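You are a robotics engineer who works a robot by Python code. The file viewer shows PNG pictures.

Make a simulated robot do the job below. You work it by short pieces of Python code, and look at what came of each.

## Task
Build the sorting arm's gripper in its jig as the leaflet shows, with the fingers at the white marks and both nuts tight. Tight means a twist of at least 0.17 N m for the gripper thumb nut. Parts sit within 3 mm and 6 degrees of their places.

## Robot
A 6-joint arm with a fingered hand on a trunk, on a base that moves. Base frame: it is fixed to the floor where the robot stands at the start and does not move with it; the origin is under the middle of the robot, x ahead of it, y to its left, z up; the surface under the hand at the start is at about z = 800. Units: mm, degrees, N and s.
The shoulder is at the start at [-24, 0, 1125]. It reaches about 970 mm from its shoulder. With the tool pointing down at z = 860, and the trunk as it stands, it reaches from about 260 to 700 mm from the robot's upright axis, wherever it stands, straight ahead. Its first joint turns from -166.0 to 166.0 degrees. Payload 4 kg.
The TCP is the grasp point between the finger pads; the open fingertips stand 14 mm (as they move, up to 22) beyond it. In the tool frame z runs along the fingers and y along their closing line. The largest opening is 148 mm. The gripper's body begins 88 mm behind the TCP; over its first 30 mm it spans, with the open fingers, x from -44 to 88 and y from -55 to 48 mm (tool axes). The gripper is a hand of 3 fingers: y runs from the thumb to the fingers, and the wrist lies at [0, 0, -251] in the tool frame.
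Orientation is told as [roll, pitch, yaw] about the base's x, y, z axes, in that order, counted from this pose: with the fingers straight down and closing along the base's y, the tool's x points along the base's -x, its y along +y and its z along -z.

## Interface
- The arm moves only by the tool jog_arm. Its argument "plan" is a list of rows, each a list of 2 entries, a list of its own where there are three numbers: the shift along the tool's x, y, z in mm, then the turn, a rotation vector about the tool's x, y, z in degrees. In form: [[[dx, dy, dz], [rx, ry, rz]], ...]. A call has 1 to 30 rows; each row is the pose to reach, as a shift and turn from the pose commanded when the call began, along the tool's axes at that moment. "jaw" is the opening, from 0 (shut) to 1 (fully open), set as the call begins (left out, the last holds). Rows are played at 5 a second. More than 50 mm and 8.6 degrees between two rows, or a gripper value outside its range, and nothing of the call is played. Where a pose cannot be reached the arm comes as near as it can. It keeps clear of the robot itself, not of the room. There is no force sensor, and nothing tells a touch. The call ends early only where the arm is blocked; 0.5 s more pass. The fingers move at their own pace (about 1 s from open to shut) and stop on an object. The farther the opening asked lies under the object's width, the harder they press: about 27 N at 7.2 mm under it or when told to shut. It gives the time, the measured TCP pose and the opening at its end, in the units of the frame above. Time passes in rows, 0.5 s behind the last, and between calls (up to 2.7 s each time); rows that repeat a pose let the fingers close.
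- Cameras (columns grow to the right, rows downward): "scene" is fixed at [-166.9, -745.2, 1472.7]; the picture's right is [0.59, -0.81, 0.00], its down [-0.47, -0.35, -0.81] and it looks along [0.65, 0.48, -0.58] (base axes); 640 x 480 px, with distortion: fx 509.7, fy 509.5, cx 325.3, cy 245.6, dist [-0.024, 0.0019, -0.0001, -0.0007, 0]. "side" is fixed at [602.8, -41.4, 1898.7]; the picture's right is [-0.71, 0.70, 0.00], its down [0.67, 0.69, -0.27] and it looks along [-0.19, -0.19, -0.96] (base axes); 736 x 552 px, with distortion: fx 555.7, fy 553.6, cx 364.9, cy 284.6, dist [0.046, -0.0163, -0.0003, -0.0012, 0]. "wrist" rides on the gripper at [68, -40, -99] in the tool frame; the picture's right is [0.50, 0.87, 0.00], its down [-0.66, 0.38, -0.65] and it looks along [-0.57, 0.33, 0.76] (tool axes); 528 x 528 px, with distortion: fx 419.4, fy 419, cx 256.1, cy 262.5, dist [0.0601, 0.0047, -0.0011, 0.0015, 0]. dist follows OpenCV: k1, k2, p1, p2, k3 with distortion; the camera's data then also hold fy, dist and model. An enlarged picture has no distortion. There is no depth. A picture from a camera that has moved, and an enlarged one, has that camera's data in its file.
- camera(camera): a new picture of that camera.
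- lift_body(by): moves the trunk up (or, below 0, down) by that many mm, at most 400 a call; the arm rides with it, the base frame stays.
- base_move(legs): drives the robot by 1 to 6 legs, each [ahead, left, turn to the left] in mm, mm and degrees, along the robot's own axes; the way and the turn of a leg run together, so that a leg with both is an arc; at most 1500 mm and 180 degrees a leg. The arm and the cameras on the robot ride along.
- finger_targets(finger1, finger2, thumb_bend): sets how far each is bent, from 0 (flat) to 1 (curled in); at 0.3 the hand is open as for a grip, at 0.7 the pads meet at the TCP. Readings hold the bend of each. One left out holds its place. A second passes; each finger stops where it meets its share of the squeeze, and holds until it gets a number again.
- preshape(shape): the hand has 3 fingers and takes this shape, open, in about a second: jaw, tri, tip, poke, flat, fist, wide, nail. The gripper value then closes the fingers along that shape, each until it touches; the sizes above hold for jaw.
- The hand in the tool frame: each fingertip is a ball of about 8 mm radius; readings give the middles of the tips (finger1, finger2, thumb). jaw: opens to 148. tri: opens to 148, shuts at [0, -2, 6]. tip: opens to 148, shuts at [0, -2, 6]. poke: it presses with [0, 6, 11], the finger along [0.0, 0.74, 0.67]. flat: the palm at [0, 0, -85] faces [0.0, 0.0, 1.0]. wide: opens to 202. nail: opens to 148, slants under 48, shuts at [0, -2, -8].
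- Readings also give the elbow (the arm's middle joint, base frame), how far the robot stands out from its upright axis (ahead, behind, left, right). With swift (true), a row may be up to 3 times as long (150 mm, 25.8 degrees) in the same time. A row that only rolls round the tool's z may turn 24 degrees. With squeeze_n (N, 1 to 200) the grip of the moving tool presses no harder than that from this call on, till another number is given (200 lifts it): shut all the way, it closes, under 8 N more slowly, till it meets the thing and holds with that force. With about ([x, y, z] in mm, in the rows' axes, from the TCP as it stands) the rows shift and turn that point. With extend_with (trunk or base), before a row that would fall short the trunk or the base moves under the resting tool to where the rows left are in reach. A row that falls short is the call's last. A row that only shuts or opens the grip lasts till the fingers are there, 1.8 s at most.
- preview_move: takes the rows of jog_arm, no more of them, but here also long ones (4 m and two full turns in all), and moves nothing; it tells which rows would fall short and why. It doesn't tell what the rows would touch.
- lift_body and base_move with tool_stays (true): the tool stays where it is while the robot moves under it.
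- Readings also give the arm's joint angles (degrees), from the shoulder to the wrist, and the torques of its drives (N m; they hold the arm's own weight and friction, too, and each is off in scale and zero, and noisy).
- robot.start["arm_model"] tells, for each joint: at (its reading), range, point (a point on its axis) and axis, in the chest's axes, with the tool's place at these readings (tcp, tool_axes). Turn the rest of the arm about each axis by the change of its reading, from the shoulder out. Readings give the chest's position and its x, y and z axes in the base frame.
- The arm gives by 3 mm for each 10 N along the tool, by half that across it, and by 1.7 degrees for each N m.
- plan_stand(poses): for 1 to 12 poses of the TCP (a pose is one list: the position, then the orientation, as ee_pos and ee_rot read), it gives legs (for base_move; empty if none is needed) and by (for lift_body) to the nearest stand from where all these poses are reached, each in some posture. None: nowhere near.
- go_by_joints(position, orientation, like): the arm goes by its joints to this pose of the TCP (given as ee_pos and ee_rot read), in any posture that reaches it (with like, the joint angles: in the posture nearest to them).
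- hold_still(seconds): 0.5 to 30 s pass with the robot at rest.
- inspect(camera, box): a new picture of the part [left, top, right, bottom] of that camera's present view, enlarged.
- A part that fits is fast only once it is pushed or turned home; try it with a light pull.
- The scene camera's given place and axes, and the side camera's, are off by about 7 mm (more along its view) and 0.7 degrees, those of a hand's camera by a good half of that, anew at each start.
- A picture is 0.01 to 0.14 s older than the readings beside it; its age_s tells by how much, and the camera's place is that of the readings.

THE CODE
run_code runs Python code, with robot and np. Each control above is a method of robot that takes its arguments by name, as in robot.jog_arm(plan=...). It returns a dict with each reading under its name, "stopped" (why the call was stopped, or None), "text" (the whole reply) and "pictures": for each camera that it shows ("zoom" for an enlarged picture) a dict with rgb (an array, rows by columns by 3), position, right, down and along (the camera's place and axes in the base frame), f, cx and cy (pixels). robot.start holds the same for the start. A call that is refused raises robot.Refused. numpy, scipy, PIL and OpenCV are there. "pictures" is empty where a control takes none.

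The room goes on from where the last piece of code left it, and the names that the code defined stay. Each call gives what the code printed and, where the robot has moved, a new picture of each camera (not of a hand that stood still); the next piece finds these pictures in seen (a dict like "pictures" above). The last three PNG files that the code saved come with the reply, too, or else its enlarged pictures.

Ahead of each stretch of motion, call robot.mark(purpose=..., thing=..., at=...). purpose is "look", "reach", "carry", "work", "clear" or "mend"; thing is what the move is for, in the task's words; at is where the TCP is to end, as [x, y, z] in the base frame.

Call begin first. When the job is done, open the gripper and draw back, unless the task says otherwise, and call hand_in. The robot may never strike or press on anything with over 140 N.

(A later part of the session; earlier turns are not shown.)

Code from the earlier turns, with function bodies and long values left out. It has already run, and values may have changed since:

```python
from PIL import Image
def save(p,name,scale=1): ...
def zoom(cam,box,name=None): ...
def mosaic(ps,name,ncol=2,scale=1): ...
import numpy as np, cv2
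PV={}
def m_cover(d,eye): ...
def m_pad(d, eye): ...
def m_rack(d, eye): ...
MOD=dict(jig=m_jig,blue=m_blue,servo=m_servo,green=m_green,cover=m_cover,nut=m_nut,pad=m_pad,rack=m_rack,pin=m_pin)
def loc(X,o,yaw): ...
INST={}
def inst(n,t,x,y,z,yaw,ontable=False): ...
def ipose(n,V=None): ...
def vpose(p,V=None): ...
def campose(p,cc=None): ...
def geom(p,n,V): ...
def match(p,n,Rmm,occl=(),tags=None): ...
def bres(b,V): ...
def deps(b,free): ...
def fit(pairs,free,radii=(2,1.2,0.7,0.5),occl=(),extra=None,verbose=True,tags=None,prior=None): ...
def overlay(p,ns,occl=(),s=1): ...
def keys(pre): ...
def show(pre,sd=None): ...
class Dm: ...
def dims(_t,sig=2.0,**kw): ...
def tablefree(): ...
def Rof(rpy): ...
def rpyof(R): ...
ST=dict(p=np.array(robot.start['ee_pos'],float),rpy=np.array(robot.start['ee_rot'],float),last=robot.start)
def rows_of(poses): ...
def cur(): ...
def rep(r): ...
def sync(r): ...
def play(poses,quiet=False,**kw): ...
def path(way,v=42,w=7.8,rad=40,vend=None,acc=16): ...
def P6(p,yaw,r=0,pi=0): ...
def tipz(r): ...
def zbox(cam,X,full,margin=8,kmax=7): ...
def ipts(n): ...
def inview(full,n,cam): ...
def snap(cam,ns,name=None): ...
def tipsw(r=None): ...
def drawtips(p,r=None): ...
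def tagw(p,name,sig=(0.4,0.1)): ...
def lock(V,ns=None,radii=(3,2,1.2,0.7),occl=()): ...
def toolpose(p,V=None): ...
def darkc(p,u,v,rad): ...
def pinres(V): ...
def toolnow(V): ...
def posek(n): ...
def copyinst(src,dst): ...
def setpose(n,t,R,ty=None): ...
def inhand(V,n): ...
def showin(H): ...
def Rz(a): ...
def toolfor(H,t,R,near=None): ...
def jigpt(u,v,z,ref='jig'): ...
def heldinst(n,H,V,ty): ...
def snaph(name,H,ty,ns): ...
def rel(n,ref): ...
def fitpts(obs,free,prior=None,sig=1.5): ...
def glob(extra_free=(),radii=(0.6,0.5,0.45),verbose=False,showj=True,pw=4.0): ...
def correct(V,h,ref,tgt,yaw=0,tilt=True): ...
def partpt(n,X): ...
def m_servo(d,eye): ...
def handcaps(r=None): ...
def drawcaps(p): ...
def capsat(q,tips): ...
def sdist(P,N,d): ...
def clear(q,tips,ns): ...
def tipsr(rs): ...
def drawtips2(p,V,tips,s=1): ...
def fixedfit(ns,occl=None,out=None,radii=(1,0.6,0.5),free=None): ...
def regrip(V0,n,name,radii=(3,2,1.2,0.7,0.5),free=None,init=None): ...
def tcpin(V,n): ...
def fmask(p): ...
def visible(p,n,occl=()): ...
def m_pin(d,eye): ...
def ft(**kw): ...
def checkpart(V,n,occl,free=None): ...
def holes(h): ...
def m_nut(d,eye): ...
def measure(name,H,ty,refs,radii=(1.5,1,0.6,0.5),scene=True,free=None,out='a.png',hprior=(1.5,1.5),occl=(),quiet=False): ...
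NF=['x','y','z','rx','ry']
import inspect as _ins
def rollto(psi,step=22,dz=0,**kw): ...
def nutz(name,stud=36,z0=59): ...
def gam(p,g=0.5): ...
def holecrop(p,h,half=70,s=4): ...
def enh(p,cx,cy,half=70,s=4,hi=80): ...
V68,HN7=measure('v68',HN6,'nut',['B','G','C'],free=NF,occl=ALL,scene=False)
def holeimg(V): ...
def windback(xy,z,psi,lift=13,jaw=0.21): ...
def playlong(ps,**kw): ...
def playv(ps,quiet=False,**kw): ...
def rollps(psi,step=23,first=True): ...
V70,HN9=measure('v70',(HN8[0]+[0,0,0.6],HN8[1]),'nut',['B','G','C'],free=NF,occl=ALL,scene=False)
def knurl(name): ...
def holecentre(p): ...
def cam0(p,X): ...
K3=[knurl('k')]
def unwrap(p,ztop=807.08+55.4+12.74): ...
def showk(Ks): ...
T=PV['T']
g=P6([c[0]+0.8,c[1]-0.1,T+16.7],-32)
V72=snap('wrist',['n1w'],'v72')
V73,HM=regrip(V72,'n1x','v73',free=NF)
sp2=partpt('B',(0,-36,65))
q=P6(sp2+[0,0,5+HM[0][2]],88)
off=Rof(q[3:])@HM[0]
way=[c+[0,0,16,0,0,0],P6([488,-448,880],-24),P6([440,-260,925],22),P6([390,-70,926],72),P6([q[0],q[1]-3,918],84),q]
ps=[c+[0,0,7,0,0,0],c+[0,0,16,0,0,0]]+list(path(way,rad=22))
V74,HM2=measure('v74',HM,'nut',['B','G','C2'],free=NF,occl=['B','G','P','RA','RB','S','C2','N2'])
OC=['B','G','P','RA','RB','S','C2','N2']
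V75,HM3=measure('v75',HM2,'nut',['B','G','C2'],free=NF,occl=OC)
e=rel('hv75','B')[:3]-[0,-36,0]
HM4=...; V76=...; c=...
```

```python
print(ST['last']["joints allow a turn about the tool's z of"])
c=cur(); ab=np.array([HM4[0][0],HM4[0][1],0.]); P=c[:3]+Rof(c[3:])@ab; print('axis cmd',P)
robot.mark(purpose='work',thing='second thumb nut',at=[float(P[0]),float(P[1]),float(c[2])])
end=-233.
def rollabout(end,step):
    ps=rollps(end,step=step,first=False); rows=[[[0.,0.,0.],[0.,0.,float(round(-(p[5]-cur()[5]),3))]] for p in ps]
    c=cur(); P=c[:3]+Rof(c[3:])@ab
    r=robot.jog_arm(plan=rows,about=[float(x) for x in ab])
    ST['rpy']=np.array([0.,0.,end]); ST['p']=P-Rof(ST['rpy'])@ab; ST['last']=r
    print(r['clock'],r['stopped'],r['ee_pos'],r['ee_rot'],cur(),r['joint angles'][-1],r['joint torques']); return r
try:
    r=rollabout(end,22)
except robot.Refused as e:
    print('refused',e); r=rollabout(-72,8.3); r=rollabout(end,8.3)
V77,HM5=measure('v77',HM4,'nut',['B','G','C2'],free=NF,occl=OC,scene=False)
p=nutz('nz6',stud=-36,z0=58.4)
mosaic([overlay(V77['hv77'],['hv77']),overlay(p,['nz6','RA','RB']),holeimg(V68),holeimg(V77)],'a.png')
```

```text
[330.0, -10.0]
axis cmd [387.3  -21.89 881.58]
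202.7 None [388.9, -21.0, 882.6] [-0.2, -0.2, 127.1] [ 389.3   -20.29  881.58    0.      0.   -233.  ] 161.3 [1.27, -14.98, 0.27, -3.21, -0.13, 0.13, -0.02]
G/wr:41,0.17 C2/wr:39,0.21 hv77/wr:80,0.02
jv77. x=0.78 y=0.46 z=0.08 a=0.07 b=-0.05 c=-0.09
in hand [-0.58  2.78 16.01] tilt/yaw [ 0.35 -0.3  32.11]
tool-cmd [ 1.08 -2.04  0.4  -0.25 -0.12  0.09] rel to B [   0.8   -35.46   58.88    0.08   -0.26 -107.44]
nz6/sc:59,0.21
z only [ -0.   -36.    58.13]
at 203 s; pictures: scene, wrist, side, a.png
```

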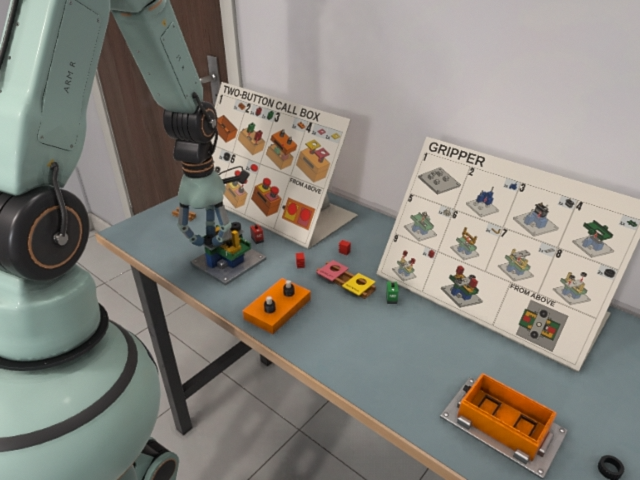

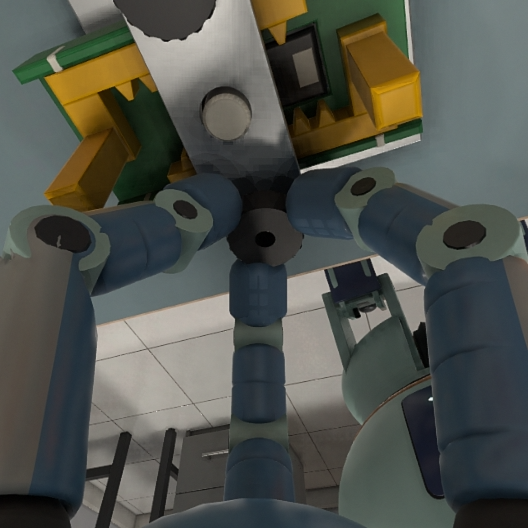

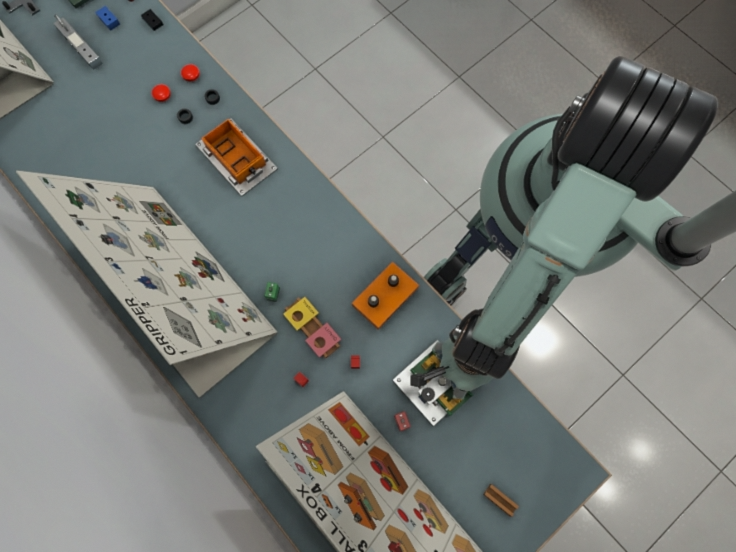

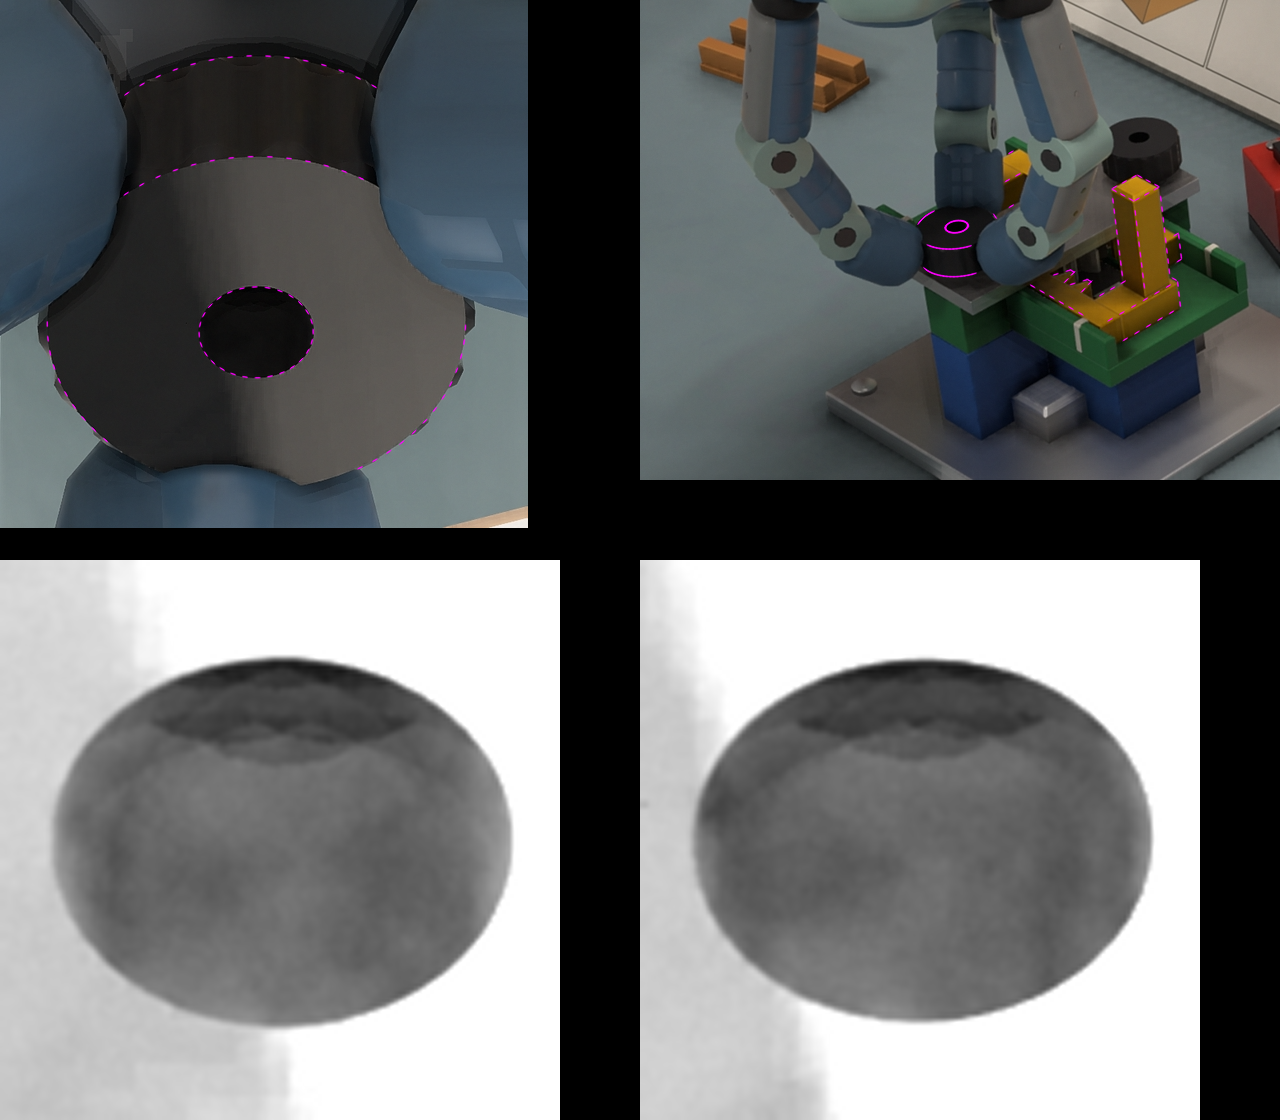

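```python
XY2=(387.4,-21.8)
print([round(clear(P6([387.35,-22.65,z],-235),tipsr(22),['RA','RB']).min(),1) for z in (882.5,881,880)])
HH=[]
for z,psi0,zn in ((882.0,87,57.5),(881.3,87,56.6),(880.3,72,55.8)):
    r=playv(windback(XY2,z,psi0,lift=896-z),jaw=0.19)
    r=playv(rollps(-235),jaw=0)
    HH.append(knurl('k'))
    if abs(r['joint torques'][-1])>0.15: break
V78,HM6=measure('v78',(np.array([0,0,16.5]),HM5[1]),'nut',['B','G','C2'],free=NF,occl=OC,scene=False,radii=(2.5,1.5,1,0.6,0.5))
p=nutz('nz7',stud=-36,z0=55.8)
mosaic([overlay(V78['hv78'],['hv78']),overlay(p,['nz7','RA','RB']),holeimg(V70),holeimg(V78)],'a.png')
```

```text
[np.float64(4.8), np.float64(4.0), np.float64(3.5)]
t 208.1 stopped None pos [387.6, -22.3, 882.8] rot [0.2, 0.0, 87.0] cmd [387.4 -21.8 882.    0.    0.   87. ] gap 27.4 tips [[18.9, 11.3, 5.6], [-18.7, 12.2, 6.7], [-0.4, -21.5, 5.4]] j7 -158.6 tq [0.69, -15.31, 0.3, -2.74, -0.04, 0.1, 0.02]
t 212.4 stopped None pos [387.0, -23.0, 882.2] rot [0.3, 0.1, 125.0] cmd [ 387.4  -21.8  882.     0.     0.  -235. ] gap 21.1 tips [[17.0, 8.9, 5.8], [-15.9, 9.3, 6.2], [-0.1, -17.2, 5.3]] j7 163.5 tq [0.61, -15.02, -0.06, -2.97, 0.06, 0.42, -0.03]
t 217.0 stopped None pos [387.6, -22.7, 882.3] rot [-0.1, 0.2, 86.9] cmd [387.4 -21.8 881.3   0.    0.   87. ] gap 27.4 tips [[18.7, 11.0, 6.2], [-18.6, 10.1, 5.7], [-0.2, -22.3, 5.5]] j7 -157.7 tq [0.31, -14.67, 0.23, -2.58, -0.11, 0.14, 0.02]
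t 221.2 stopped None pos [387.3, -22.6, 882.6] rot [0.2, 0.1, 125.2] cmd [ 387.4  -21.8  881.3    0.     0.  -235. ] gap 20.2 tips [[16.2, 9.4, 6.1], [-15.4, 9.1, 4.8], [-0.1, -17.2, 6.0]] j7 163.4 tq [0.53, -15.07, 0.12, -2.59, 0.01, 0.59, -0.07]
t 226.2 stopped None pos [387.1, -23.1, 881.5] rot [0.0, 0.0, 72.0] cmd [387.4 -21.8 880.3   0.    0.   72. ] gap 27.2 tips [[19.1, 10.3, 6.5], [-18.7, 11.1, 6.5], [0.0, -22.7, 5.3]] j7 -143.1 tq [0.43, -14.73, 0.03, -2.62, 0.0, 0.12, 0.03]
t 230.1 stopped None pos [387.0, -22.6, 881.1] rot [-0.2, -0.1, 124.6] cmd [ 387.4  -21.8  880.3    0.     0.  -235. ] gap 20.9 tips [[16.0, 9.6, 5.7], [-15.4, 9.0, 6.2], [0.2, -18.1, 6.0]] j7 163.8 tq [0.16, -15.24, 0.15, -2.87, 0.02, 0.1, -0.04]
G/wr:37,0.15 C2/wr:38,0.19 hv78/wr:86,0.02
jv78. x=-0.14 y=-0.29 z=-1.41 a=0.08 b=-0.05 c=0.08
in hand [-0.02  0.07 16.4 ] tilt/yaw [ 0.66 -0.43 32.1 ]
tool-cmd [-0.03 -1.29 -1.12 -0.16 -0.24 -0.14] rel to B [   0.38  -36.03   55.7     0.39   -0.54 -109.68]
nz7/sc:67,0.08
z only [ -0.   -36.    56.97]
at 231 s; pictures: scene, wrist, side, a.png
```

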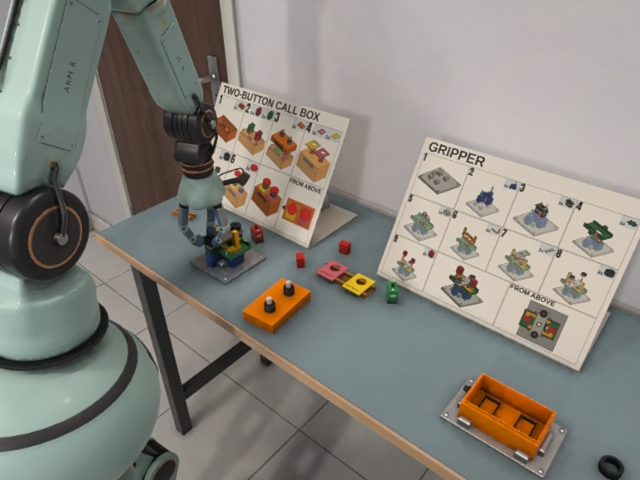

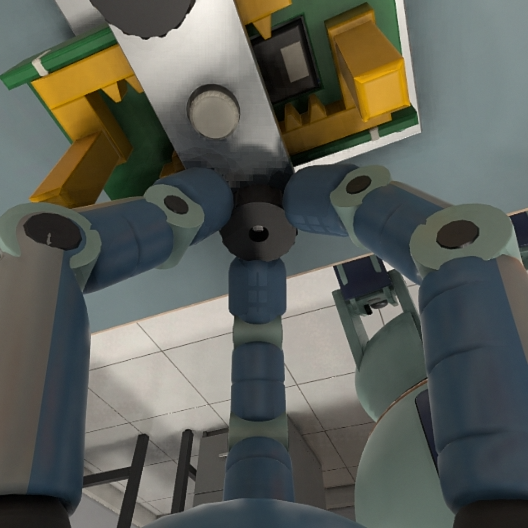

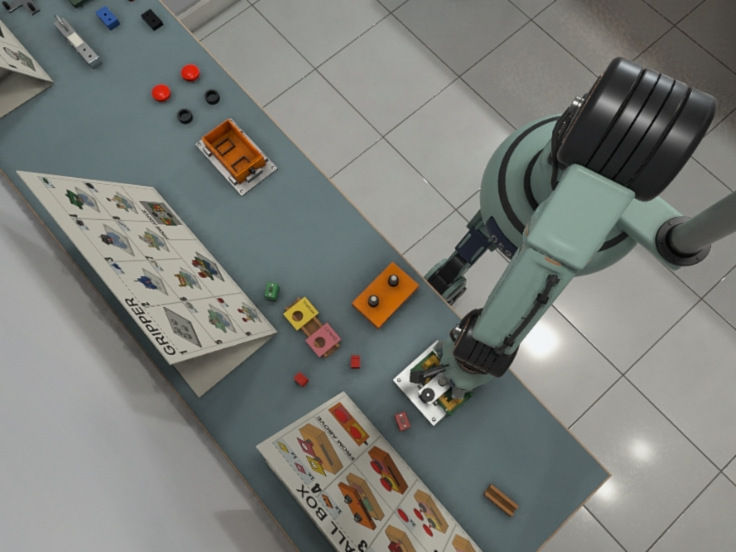

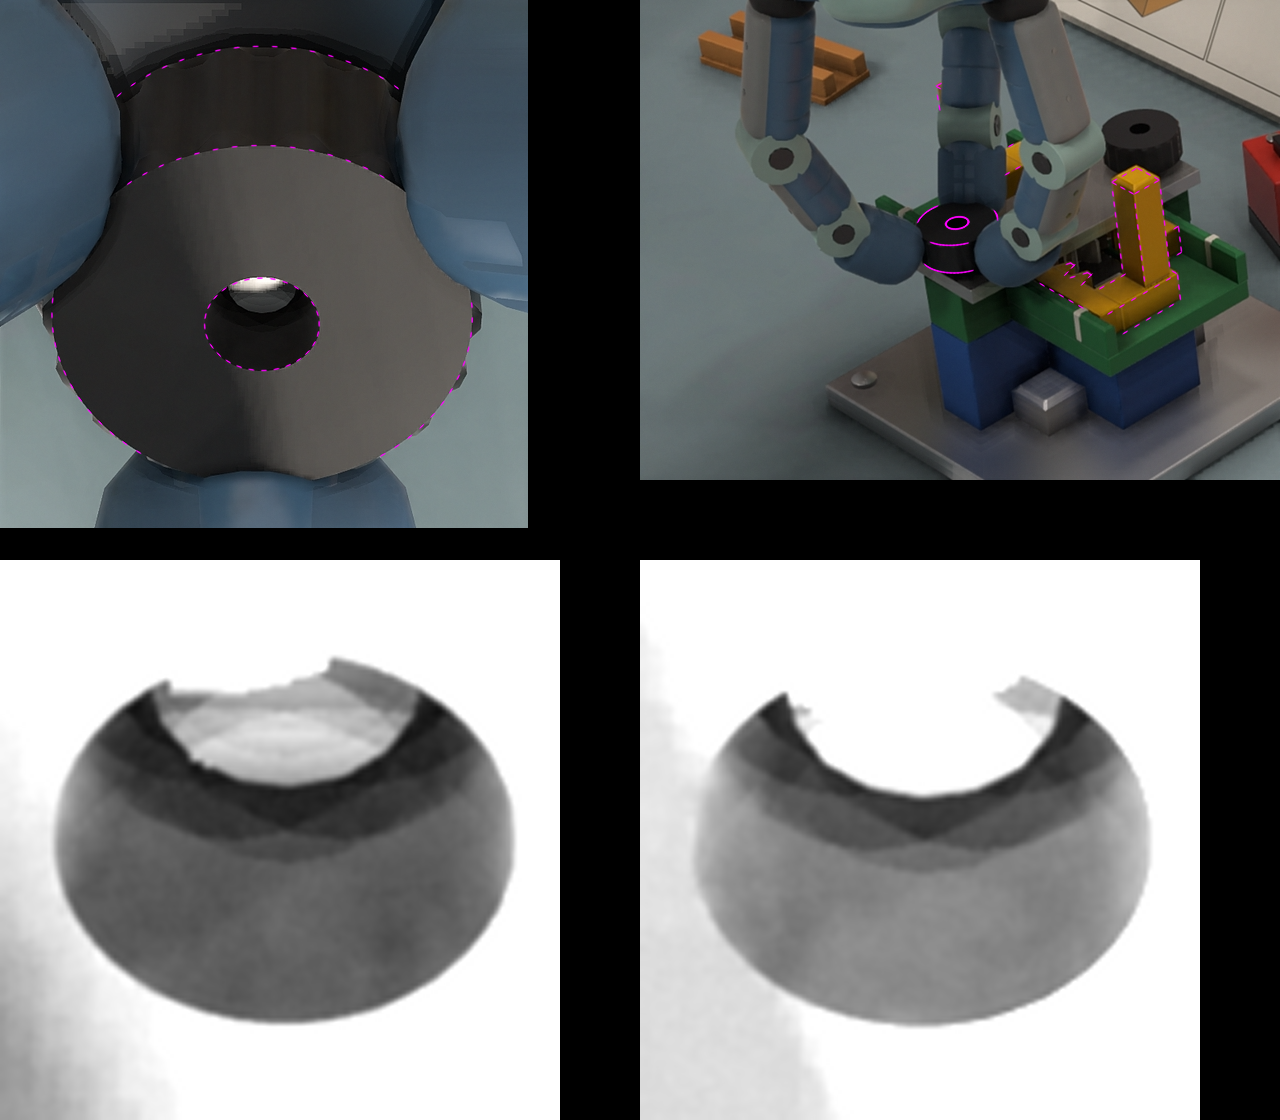

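```python
r=playv(windback(XY2,879.6,74,lift=16.4),jaw=0.19)
r=playv(rollps(-175),jaw=0,squeeze_n=20); K4=[knurl('k')]; tqs=[r['joint torques'][-1]]
for i in range(2):
    if tqs[-1]>0.33: break
    r=playv([cur()+[0,0,0,0,0,-d] for d in (10,22,30)]); K4.append(knurl('k')); tqs.append(r['joint torques'][-1])
print(tqs); showk(K4)
im=np.array(Image.open('a.png'))
def hole2(k):
    u=holecentre(k).astype(int); return enh(k,u[0],u[1],hi=110,s=3)
mosaic([np.vstack([unwrap(k) for k in K4]),gam(K4[-1]),hole2(K3[0]),hole2(K3[-1]),hole2(K4[0]),hole2(K4[-1])],'a.png',ncol=2)
```

```text
t 235.7 stopped None pos [388.3, -22.3, 881.2] rot [0.1, 0.1, 74.0] cmd [387.4 -21.8 879.6   0.    0.   74. ] gap 27.0 tips [[18.4, 11.3, 6.5], [-19.1, 11.3, 5.8], [0.6, -21.6, 5.8]] j7 -144.7 tq [0.58, -14.3, 0.09, -3.11, -0.11, 0.29, -0.02]
t 239.4 stopped None pos [387.0, -22.3, 880.9] rot [-0.1, 0.1, -175.0] cmd [ 387.4  -21.8  879.6    0.     0.  -175. ] gap 19.7 tips [[17.1, 9.3, 5.9], [-11.8, 9.6, 4.6], [-0.3, -17.0, 4.4]] j7 103.5 tq [1.04, -15.0, 0.05, -4.15, 0.01, -0.63, 0.14]
t 240.5 stopped None pos [386.8, -22.5, 880.9] rot [-0.1, 0.1, 155.4] cmd [ 387.4  -21.8  879.6    0.     0.  -205. ] gap 19.5 tips [[17.1, 9.3, 5.9], [-12.4, 8.9, 5.0], [-0.3, -17.0, 4.4]] j7 133.0 tq [1.91, -14.88, -0.06, -3.79, -0.02, -0.18, 0.27]
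t 241.6 stopped None pos [387.5, -21.8, 881.3] rot [-0.1, 0.0, 125.5] cmd [ 387.4  -21.8  879.6    0.     0.  -235. ] gap 19.0 tips [[16.8, 8.6, 6.4], [-12.4, 8.9, 5.0], [-0.2, -16.9, 6.3]] j7 163.2 tq [1.65, -15.04, 0.13, -3.19, -0.01, -0.05, 0.33]
[0.14, 0.27, 0.33]
at 242 s; pictures: scene, wrist, side, a.png
```

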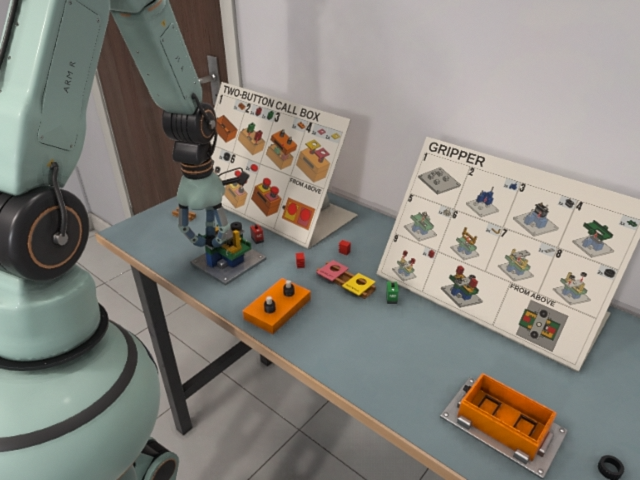

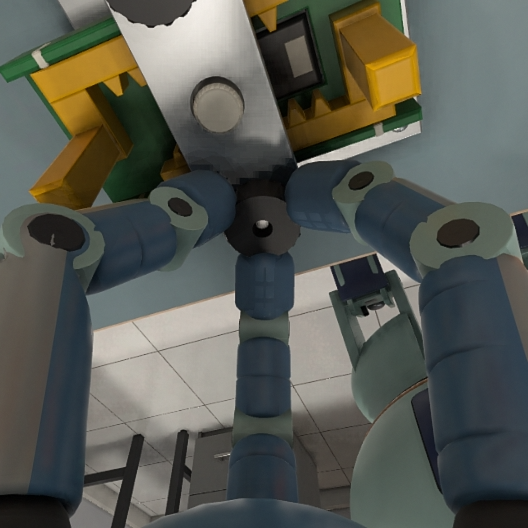

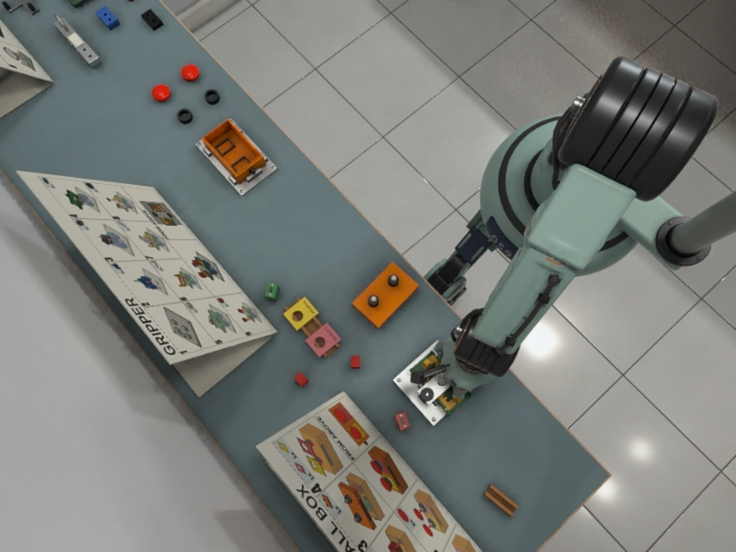

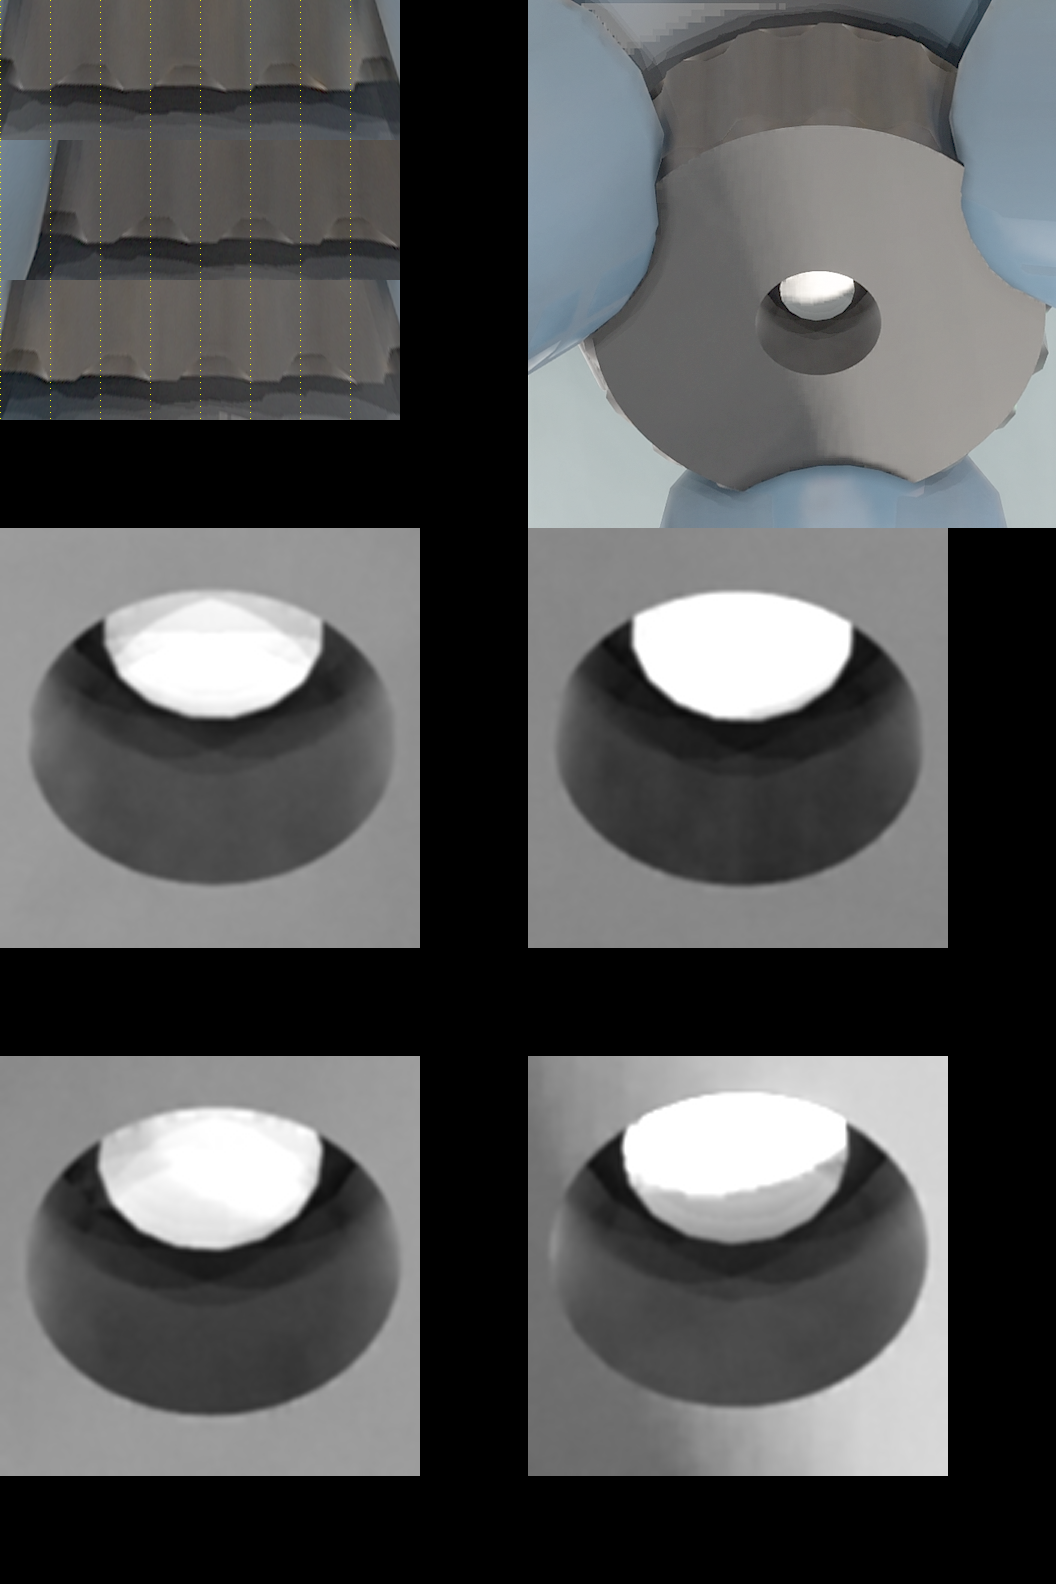

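```python
for a,b in (('B','Bx'),('G','Gx')): copyinst(a,b)
Cs=snap('scene',['B'])
oc=['Bx','Gx','C2','RA','RB','jig']
Cs['B']['occl']=oc
for n in ('Bx','Gx'):
    fit([(Cs['B'],n)],[n+':'+k for k in ('x','y','z','yaw','rx','ry')],radii=(3,2,1.2,0.7,0.5),prior={k:(PV[k],3) for k in [n+':'+k for k in ('x','y','z','yaw','rx','ry')]}); print(n,rel(n,n[0]))
pz=zoom('scene',[190,215,270,285])
mosaic([overlay(Cs['B'],['B','G','jig']),gam(pz,0.7),overlay(V76['scene'],['B','G','jig']),overlay(Cs['B'],['Bx','Gx'])],'a.png')
```

```text
Bx/sc:41,0.11
Bx [-1.64  0.73 -0.28 -1.17  0.78 -0.1 ]
Gx/sc:61,0.09
Gx [-0.4   0.82 -0.24 -1.33  1.19 -0.28]
at 242 s; pictures: a.png
```

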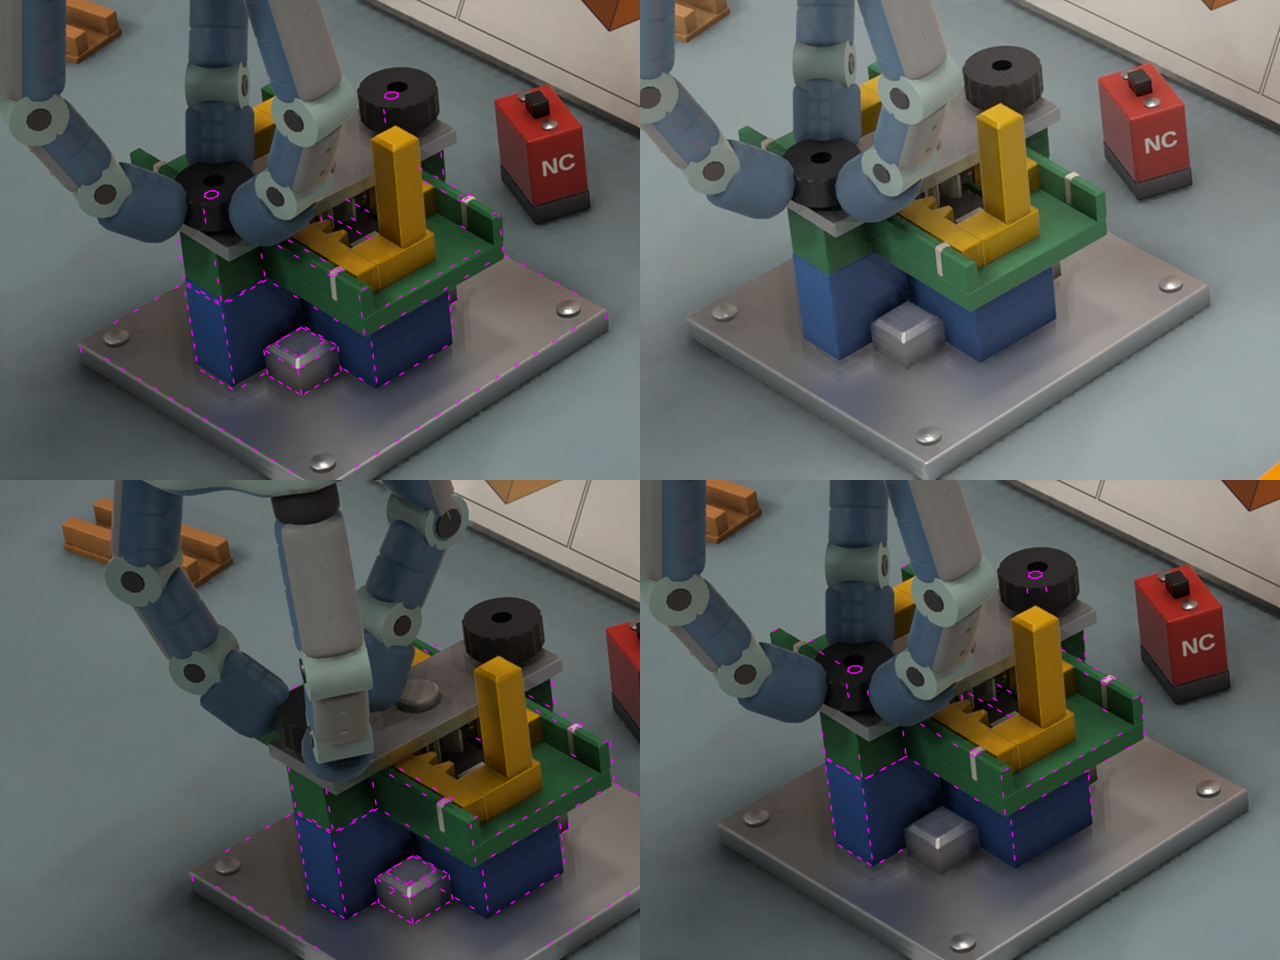

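```python
for ty in (INST['B']['t'],INST['G']['t'],INST['RA']['t'],'pad',INST['jig']['t']):
    print(ty,{k.split('.',1)[-1]:round(float(v),2) for k,v in PV.items() if k.startswith(ty+'.')})
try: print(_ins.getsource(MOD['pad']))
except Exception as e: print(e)
for n in ('B','jig','RA','p1'):
    X=ipts(n); t,R=ipose(n); L=(X-t)@R; print(n,L.min(0),L.max(0))
C=snap('scene',['p1','p2']); S=snap('side',['p1','p2'])
mosaic([overlay(C['p1'],'p1'),overlay(C['p2'],'p2'),overlay(S['p1'],'p1'),overlay(S['p2'],'p2')],'a.png')
```

```text
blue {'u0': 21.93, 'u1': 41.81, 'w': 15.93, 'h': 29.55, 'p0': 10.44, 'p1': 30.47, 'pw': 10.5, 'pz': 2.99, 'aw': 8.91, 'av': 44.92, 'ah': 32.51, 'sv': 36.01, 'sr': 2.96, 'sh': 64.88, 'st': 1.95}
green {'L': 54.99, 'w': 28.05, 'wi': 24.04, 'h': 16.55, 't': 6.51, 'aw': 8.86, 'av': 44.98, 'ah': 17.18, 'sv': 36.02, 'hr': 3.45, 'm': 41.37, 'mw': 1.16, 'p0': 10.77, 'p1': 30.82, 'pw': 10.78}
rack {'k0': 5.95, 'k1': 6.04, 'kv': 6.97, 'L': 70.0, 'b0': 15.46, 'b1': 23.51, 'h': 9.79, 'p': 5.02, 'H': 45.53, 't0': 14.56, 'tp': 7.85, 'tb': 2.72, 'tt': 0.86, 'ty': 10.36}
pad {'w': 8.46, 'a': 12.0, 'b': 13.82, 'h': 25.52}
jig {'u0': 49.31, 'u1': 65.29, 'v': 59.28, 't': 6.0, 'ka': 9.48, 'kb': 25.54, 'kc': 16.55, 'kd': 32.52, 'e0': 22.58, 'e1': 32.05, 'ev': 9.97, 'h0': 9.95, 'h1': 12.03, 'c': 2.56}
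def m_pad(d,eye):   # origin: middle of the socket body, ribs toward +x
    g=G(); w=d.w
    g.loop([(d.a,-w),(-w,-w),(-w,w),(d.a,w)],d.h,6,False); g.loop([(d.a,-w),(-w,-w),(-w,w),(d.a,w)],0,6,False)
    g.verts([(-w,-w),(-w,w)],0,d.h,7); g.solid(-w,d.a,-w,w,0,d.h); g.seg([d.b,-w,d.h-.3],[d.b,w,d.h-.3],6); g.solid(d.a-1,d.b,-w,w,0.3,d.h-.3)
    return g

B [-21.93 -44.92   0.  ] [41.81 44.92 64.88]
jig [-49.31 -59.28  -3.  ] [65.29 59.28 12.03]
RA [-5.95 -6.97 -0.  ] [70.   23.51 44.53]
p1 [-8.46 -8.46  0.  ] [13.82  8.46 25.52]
at 242 s; pictures: a.png
```

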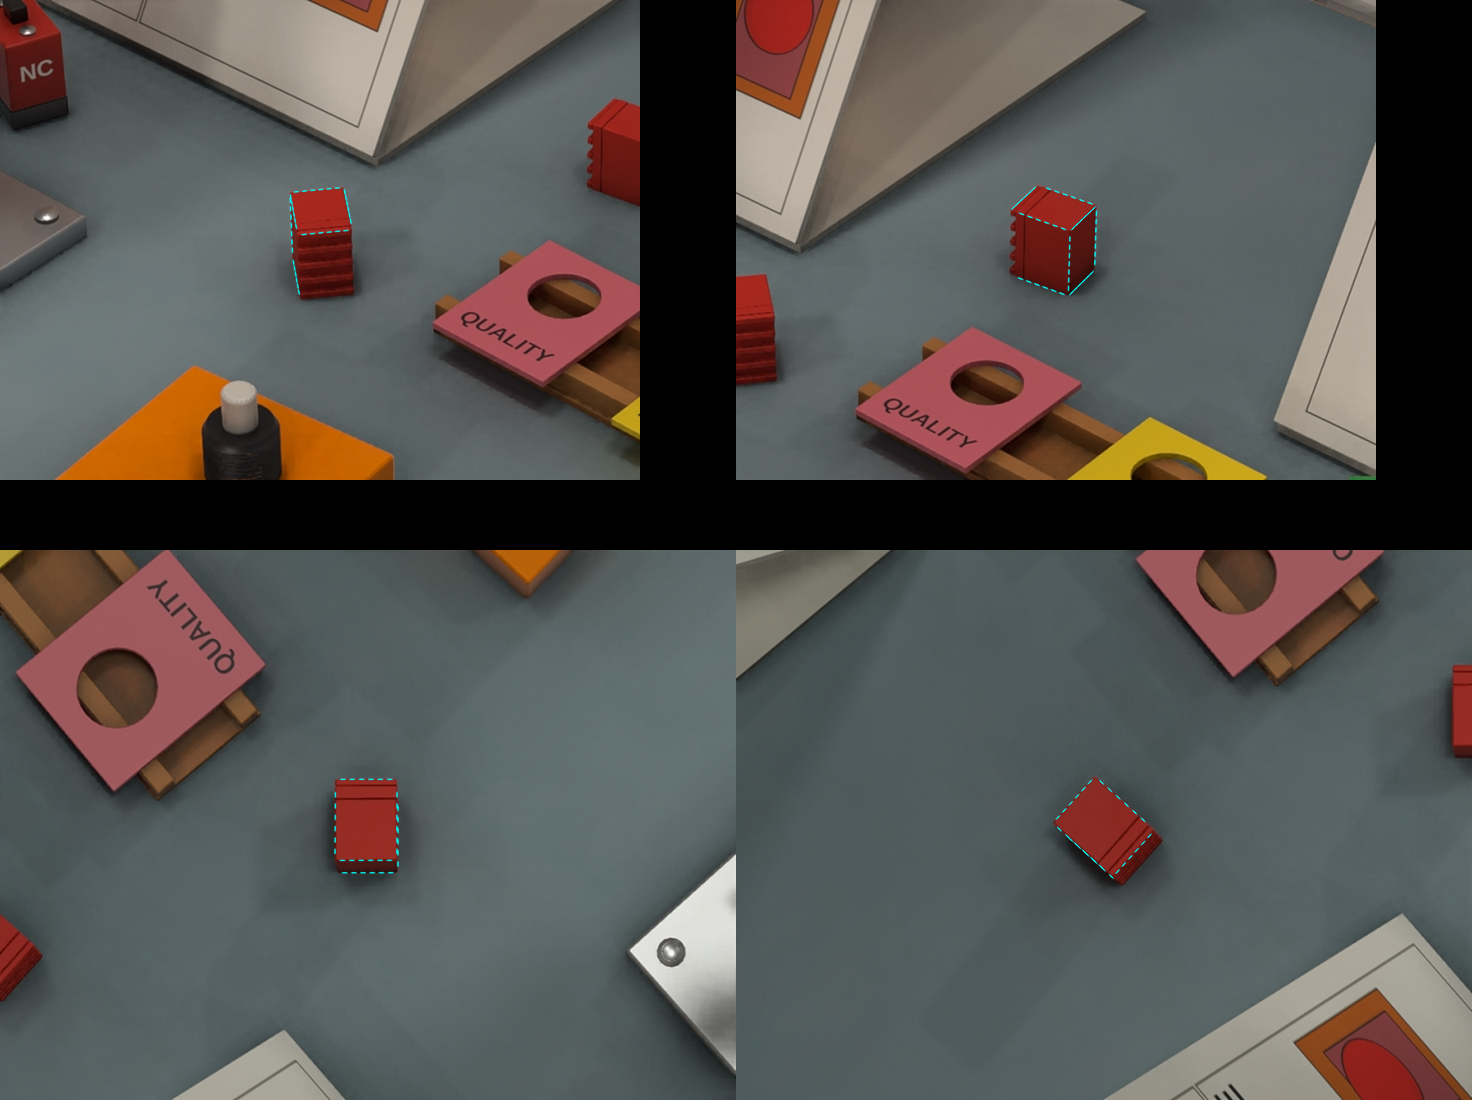

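```python
c=cur(); gp=partpt('p1',(2.8,0,24)); psi=PV['p1:yaw']+90
look=P6(gp+[0.3,0.8,38],psi)
robot.mark(purpose='reach',thing='first red pad',at=[float(x) for x in gp])
way=[c,P6([c[0],c[1],896],-234),P6([392,-30,922],-213),P6([440,-85,925],-140),P6([495,-155,895],-68),look]
ps=[c.copy()]+list(path(way,rad=18,w=8.3)); print(len(ps)); print(np.array(ps)[:7])
print('clearance',[round(clear(x,tipsr(22),['RA','RB']).min(),1) for x in ps[:14]])
print(robot.preview_move(plan=playlong(ps))['text'])
r=playv(ps,jaw=0.2)
V79=snap('wrist',['p1'],'v79'); copyinst('p1','p1w')
fit([(V79['p1'],'p1w')],['p1w:x','p1w:y','p1w:yaw'],radii=(4,3,2,1.2,0.7,0.5)); print(ipose('p1w')[0],PV['p1w:yaw'],ipose('p1')[0],'tool-cmd',toolnow(V79)-cur())
for a in ('B','G','RA','RB','C2'): copyinst(a,a+'y')
C,S=fixedfit(['By','Gy','RAy','RBy','C2y'],occl=['By','Gy','RAy','RBy','C2y','N2','nz7'])
for a in ('B','G','RA','RB','C2'): print(a,rel(a+'y',a))
mosaic([overlay(V79['p1'],'p1w'),overlay(C['By'],['By','Gy','RAy','RBy','C2y'])],'a.png')
```

```text
27
[[ 387.4   -21.8   879.6     0.      0.   -235.  ]
 [ 387.63  -22.2   893.37    0.      0.   -233.2 ]
 [ 388.91  -24.5   904.26    0.      0.   -227.11]
 [ 390.97  -27.87  913.6     0.      0.   -219.11]
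 [ 394.4   -32.39  918.91    0.      0.   -211.11]
 [ 398.77  -37.68  921.68    0.      0.   -203.11]
 [ 403.77  -43.48  922.73    0.      0.   -195.11]]
clearance [np.float64(2.6), np.float64(9.0), np.float64(14.0), np.float64(15.3), np.float64(15.1), np.float64(14.6), np.float64(14.9), np.float64(15.4), np.float64(17.6), np.float64(20.5), np.float64(20.9), np.float64(18.8), np.float64(16.8), np.float64(15.7)]
every row is in reach
fingertips at the last pose, as now bent (base frame): [[500.0, -151.0, 856.0], [521.0, -170.0, 857.0], [495.0, -181.0, 856.0]]
t 248.0 stopped None pos [505.6, -167.9, 862.0] rot [-0.2, 0.1, -44.3] cmd [ 506.65 -167.86  860.98    0.      0.    -44.48] gap 31.0 tips [[19.9, 11.2, 6.3], [-19.3, 12.3, 5.9], [0.4, -23.1, 5.3]] j7 -53.9 tq [1.22, -18.75, 0.2, -3.83, -0.08, 0.19, -0.02]
p1w/wr:37,0.11
[ 507.   -167.33  798.98] -133.82454888015818 [ 508.32 -166.66  798.98] tool-cmd [-1.21 -1.35 -0.44 -0.27  0.15  0.12]
By/sc:42,0.10 Gy/sc:89,0.11 RAy/sc:63,0.12 RBy/sc:70,0.17 C2y/sc:55,0.06 By/si:10,0.07 Gy/si:84,0.11 RAy/si:52,0.05 RBy/si:56,0.08 C2y/si:79,0.15
By in jig [ 0.66  0.17 -0.08 -0.82 -1.06 -0.23]
Gy in jig [ 0.38  0.77 32.91 -0.09  0.02 -0.35]
RAy in jig [-41.06   1.24  40.06   0.1   -0.01  -0.31]
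RBy in jig [ 42.13   0.42  40.01   0.1    0.04 179.79]
C2y in jig [-0.01  0.67 50.48  0.06  0.45 -0.93]
B [ 1.27 -0.4  -0.28 -0.82 -1.06 -0.1 ]
G [ 0.79 -0.26 -0.36 -0.09  0.02  0.18]
RA [ 0.86 -0.69  0.05 -0.18 -0.01  0.26]
RB [-0.83 -0.36 -0.08 -0.07  0.11  0.33]
C2 [ 0.31  0.73 -0.29  0.18  0.12  0.39]
at 248 s; pictures: scene, wrist, side, a.png
```

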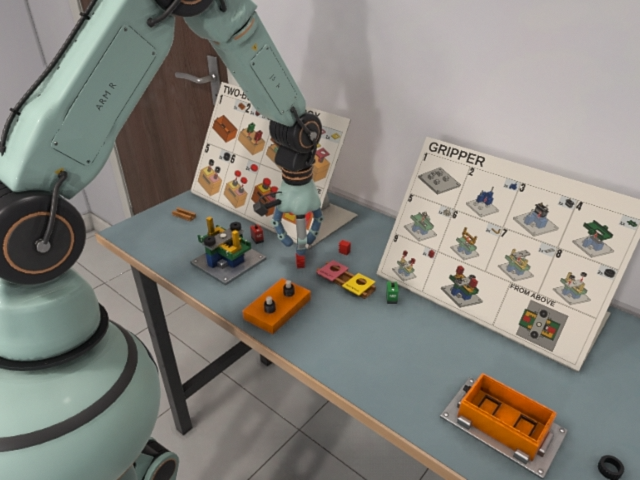

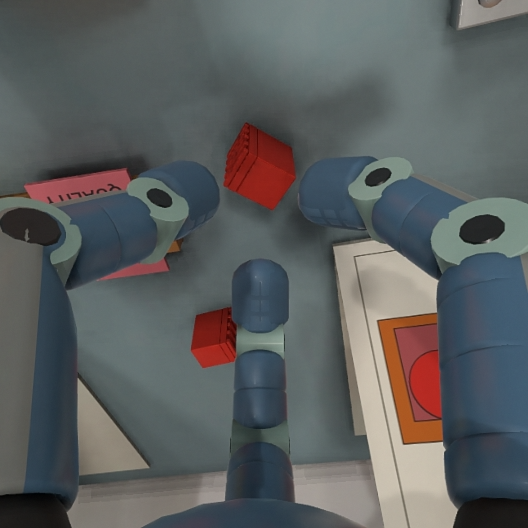

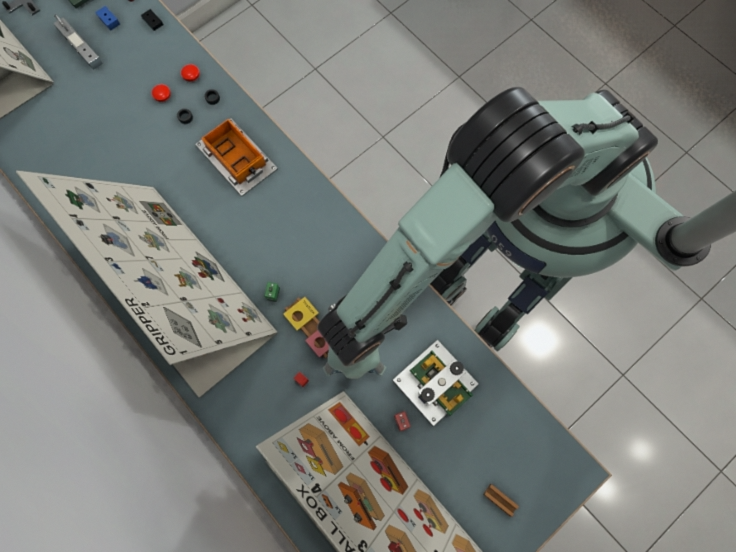

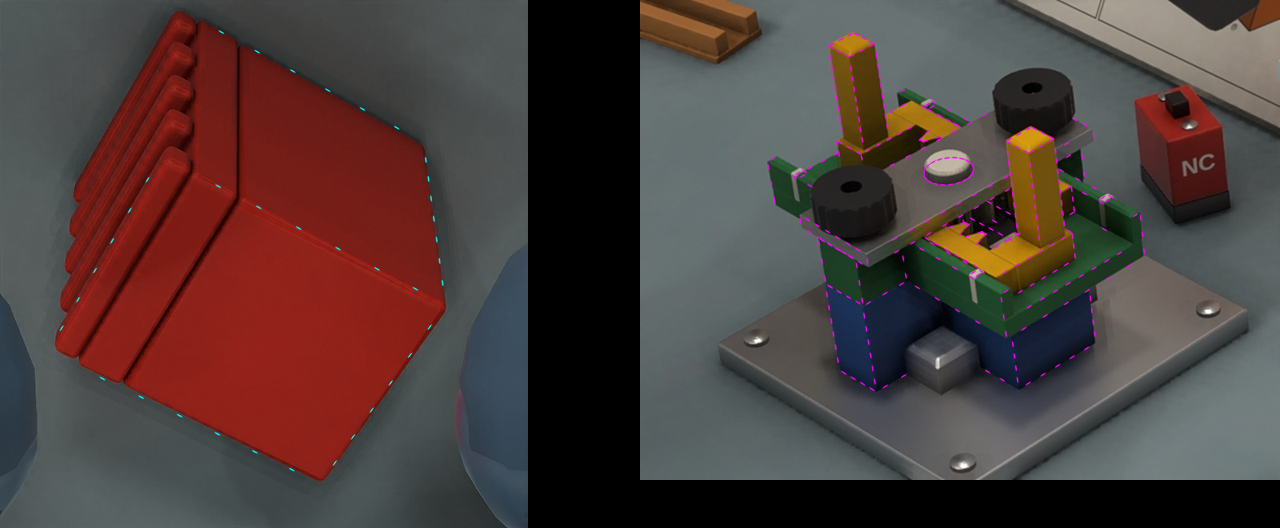

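```python
c=cur(); gp=partpt('p1w',(2.8,0,23.3)); g=c.copy(); g[:2]+=gp[:2]-toolnow(V79)[:2]+[-0.3,-0.6]; g[2]=gp[2]; g[5]=PV['p1w:yaw']+90
r=playv(list(path([c,g],v=15,acc=6)),jaw=0.245)
V80=snap('wrist',['p1w'],'v80'); copyinst('p1w','p1x'); fit([(V80['p1w'],'p1x')],['p1x:x','p1x:y','p1x:yaw'],radii=(3,2,1.2,0.7,0.5)); e=tcpin(V80,'p1x')
if abs(e[0]-2.8)<1.5 and abs(e[1])<1.3:
    r=playv([cur(),cur()],jaw=0,squeeze_n=16)
    V81,HP=regrip(V80,'p1x','v81')
else: save(overlay(V80['p1w'],'p1x'),'a.png')
```

```text
t 249.2 stopped None pos [504.7, -169.3, 823.2] rot [-0.2, 0.2, -43.8] cmd [ 505.97 -168.6   822.28    0.      0.    -43.82] gap 37.4 tips [[23.6, 12.9, 6.6], [-23.0, 13.8, 4.7], [0.2, -26.2, 6.0]] j7 -54.6 tq [1.08, -19.87, 0.27, -3.38, 0.04, 0.15, -0.02]
p1x/wr:35,0.04
tcp in p1x [ 4.42 -0.47 23.98] world offset [-3.4  -2.85 23.98] tool-cmd [-0.79 -2.05  0.68 -0.23  0.06 -0.01]
at 249 s; pictures: scene, wrist, side, a.png
```

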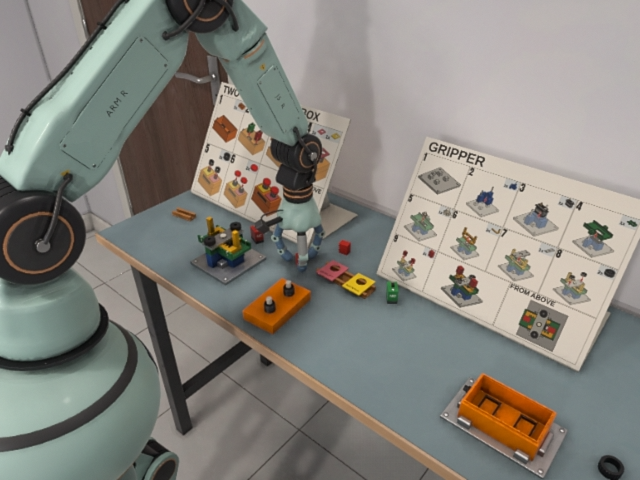

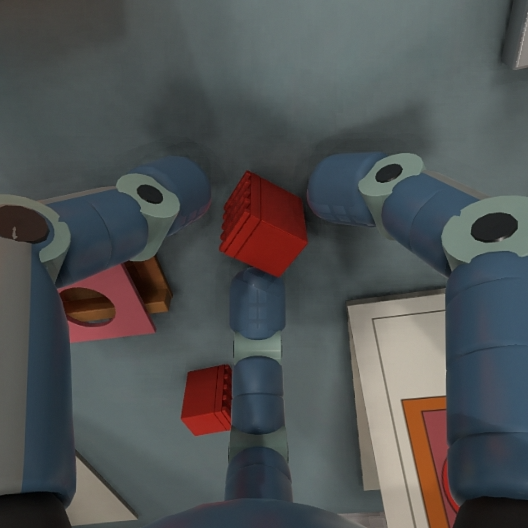

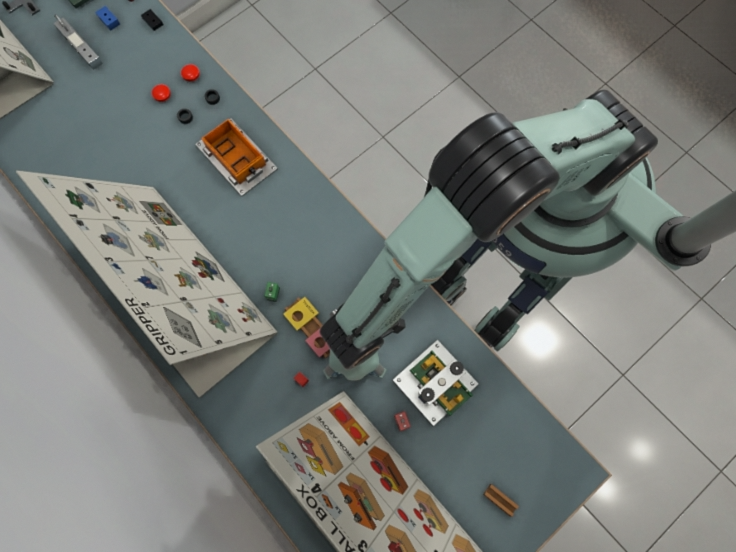

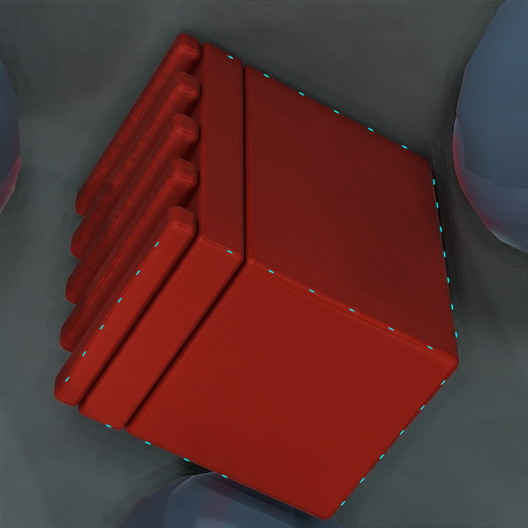

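```python
r=playv([cur(),cur()],jaw=0,squeeze_n=16)
V81,HP=regrip(V80,'p1x','v81')
```

```text
t 250.9 stopped None pos [504.6, -169.3, 823.4] rot [-0.2, 0.2, -43.8] cmd [ 505.97 -168.6   822.28    0.      0.    -43.82] gap 15.5 tips [[12.6, 3.7, 4.0], [-14.5, 5.5, 3.2], [0.2, -5.7, 2.4]] j7 -54.5 tq [1.24, -19.69, 0.27, -3.34, 0.06, 0.29, -0.01]
gv81/wr:3,0.01 gv81/sc:3,0.17
in hand [ 0.02  4.36 24.04] tilt/yaw [ -0.35   0.56 -93.01]
moved [ 0.15 -0.53 -0.08 -0.4   0.33 -2.97] tips in part [[  1.12 -12.65  19.98]
 [ -2.1   14.32  20.91]
 [  9.85   0.22  21.74]]
at 251 s; pictures: scene, wrist, side, a.png
```

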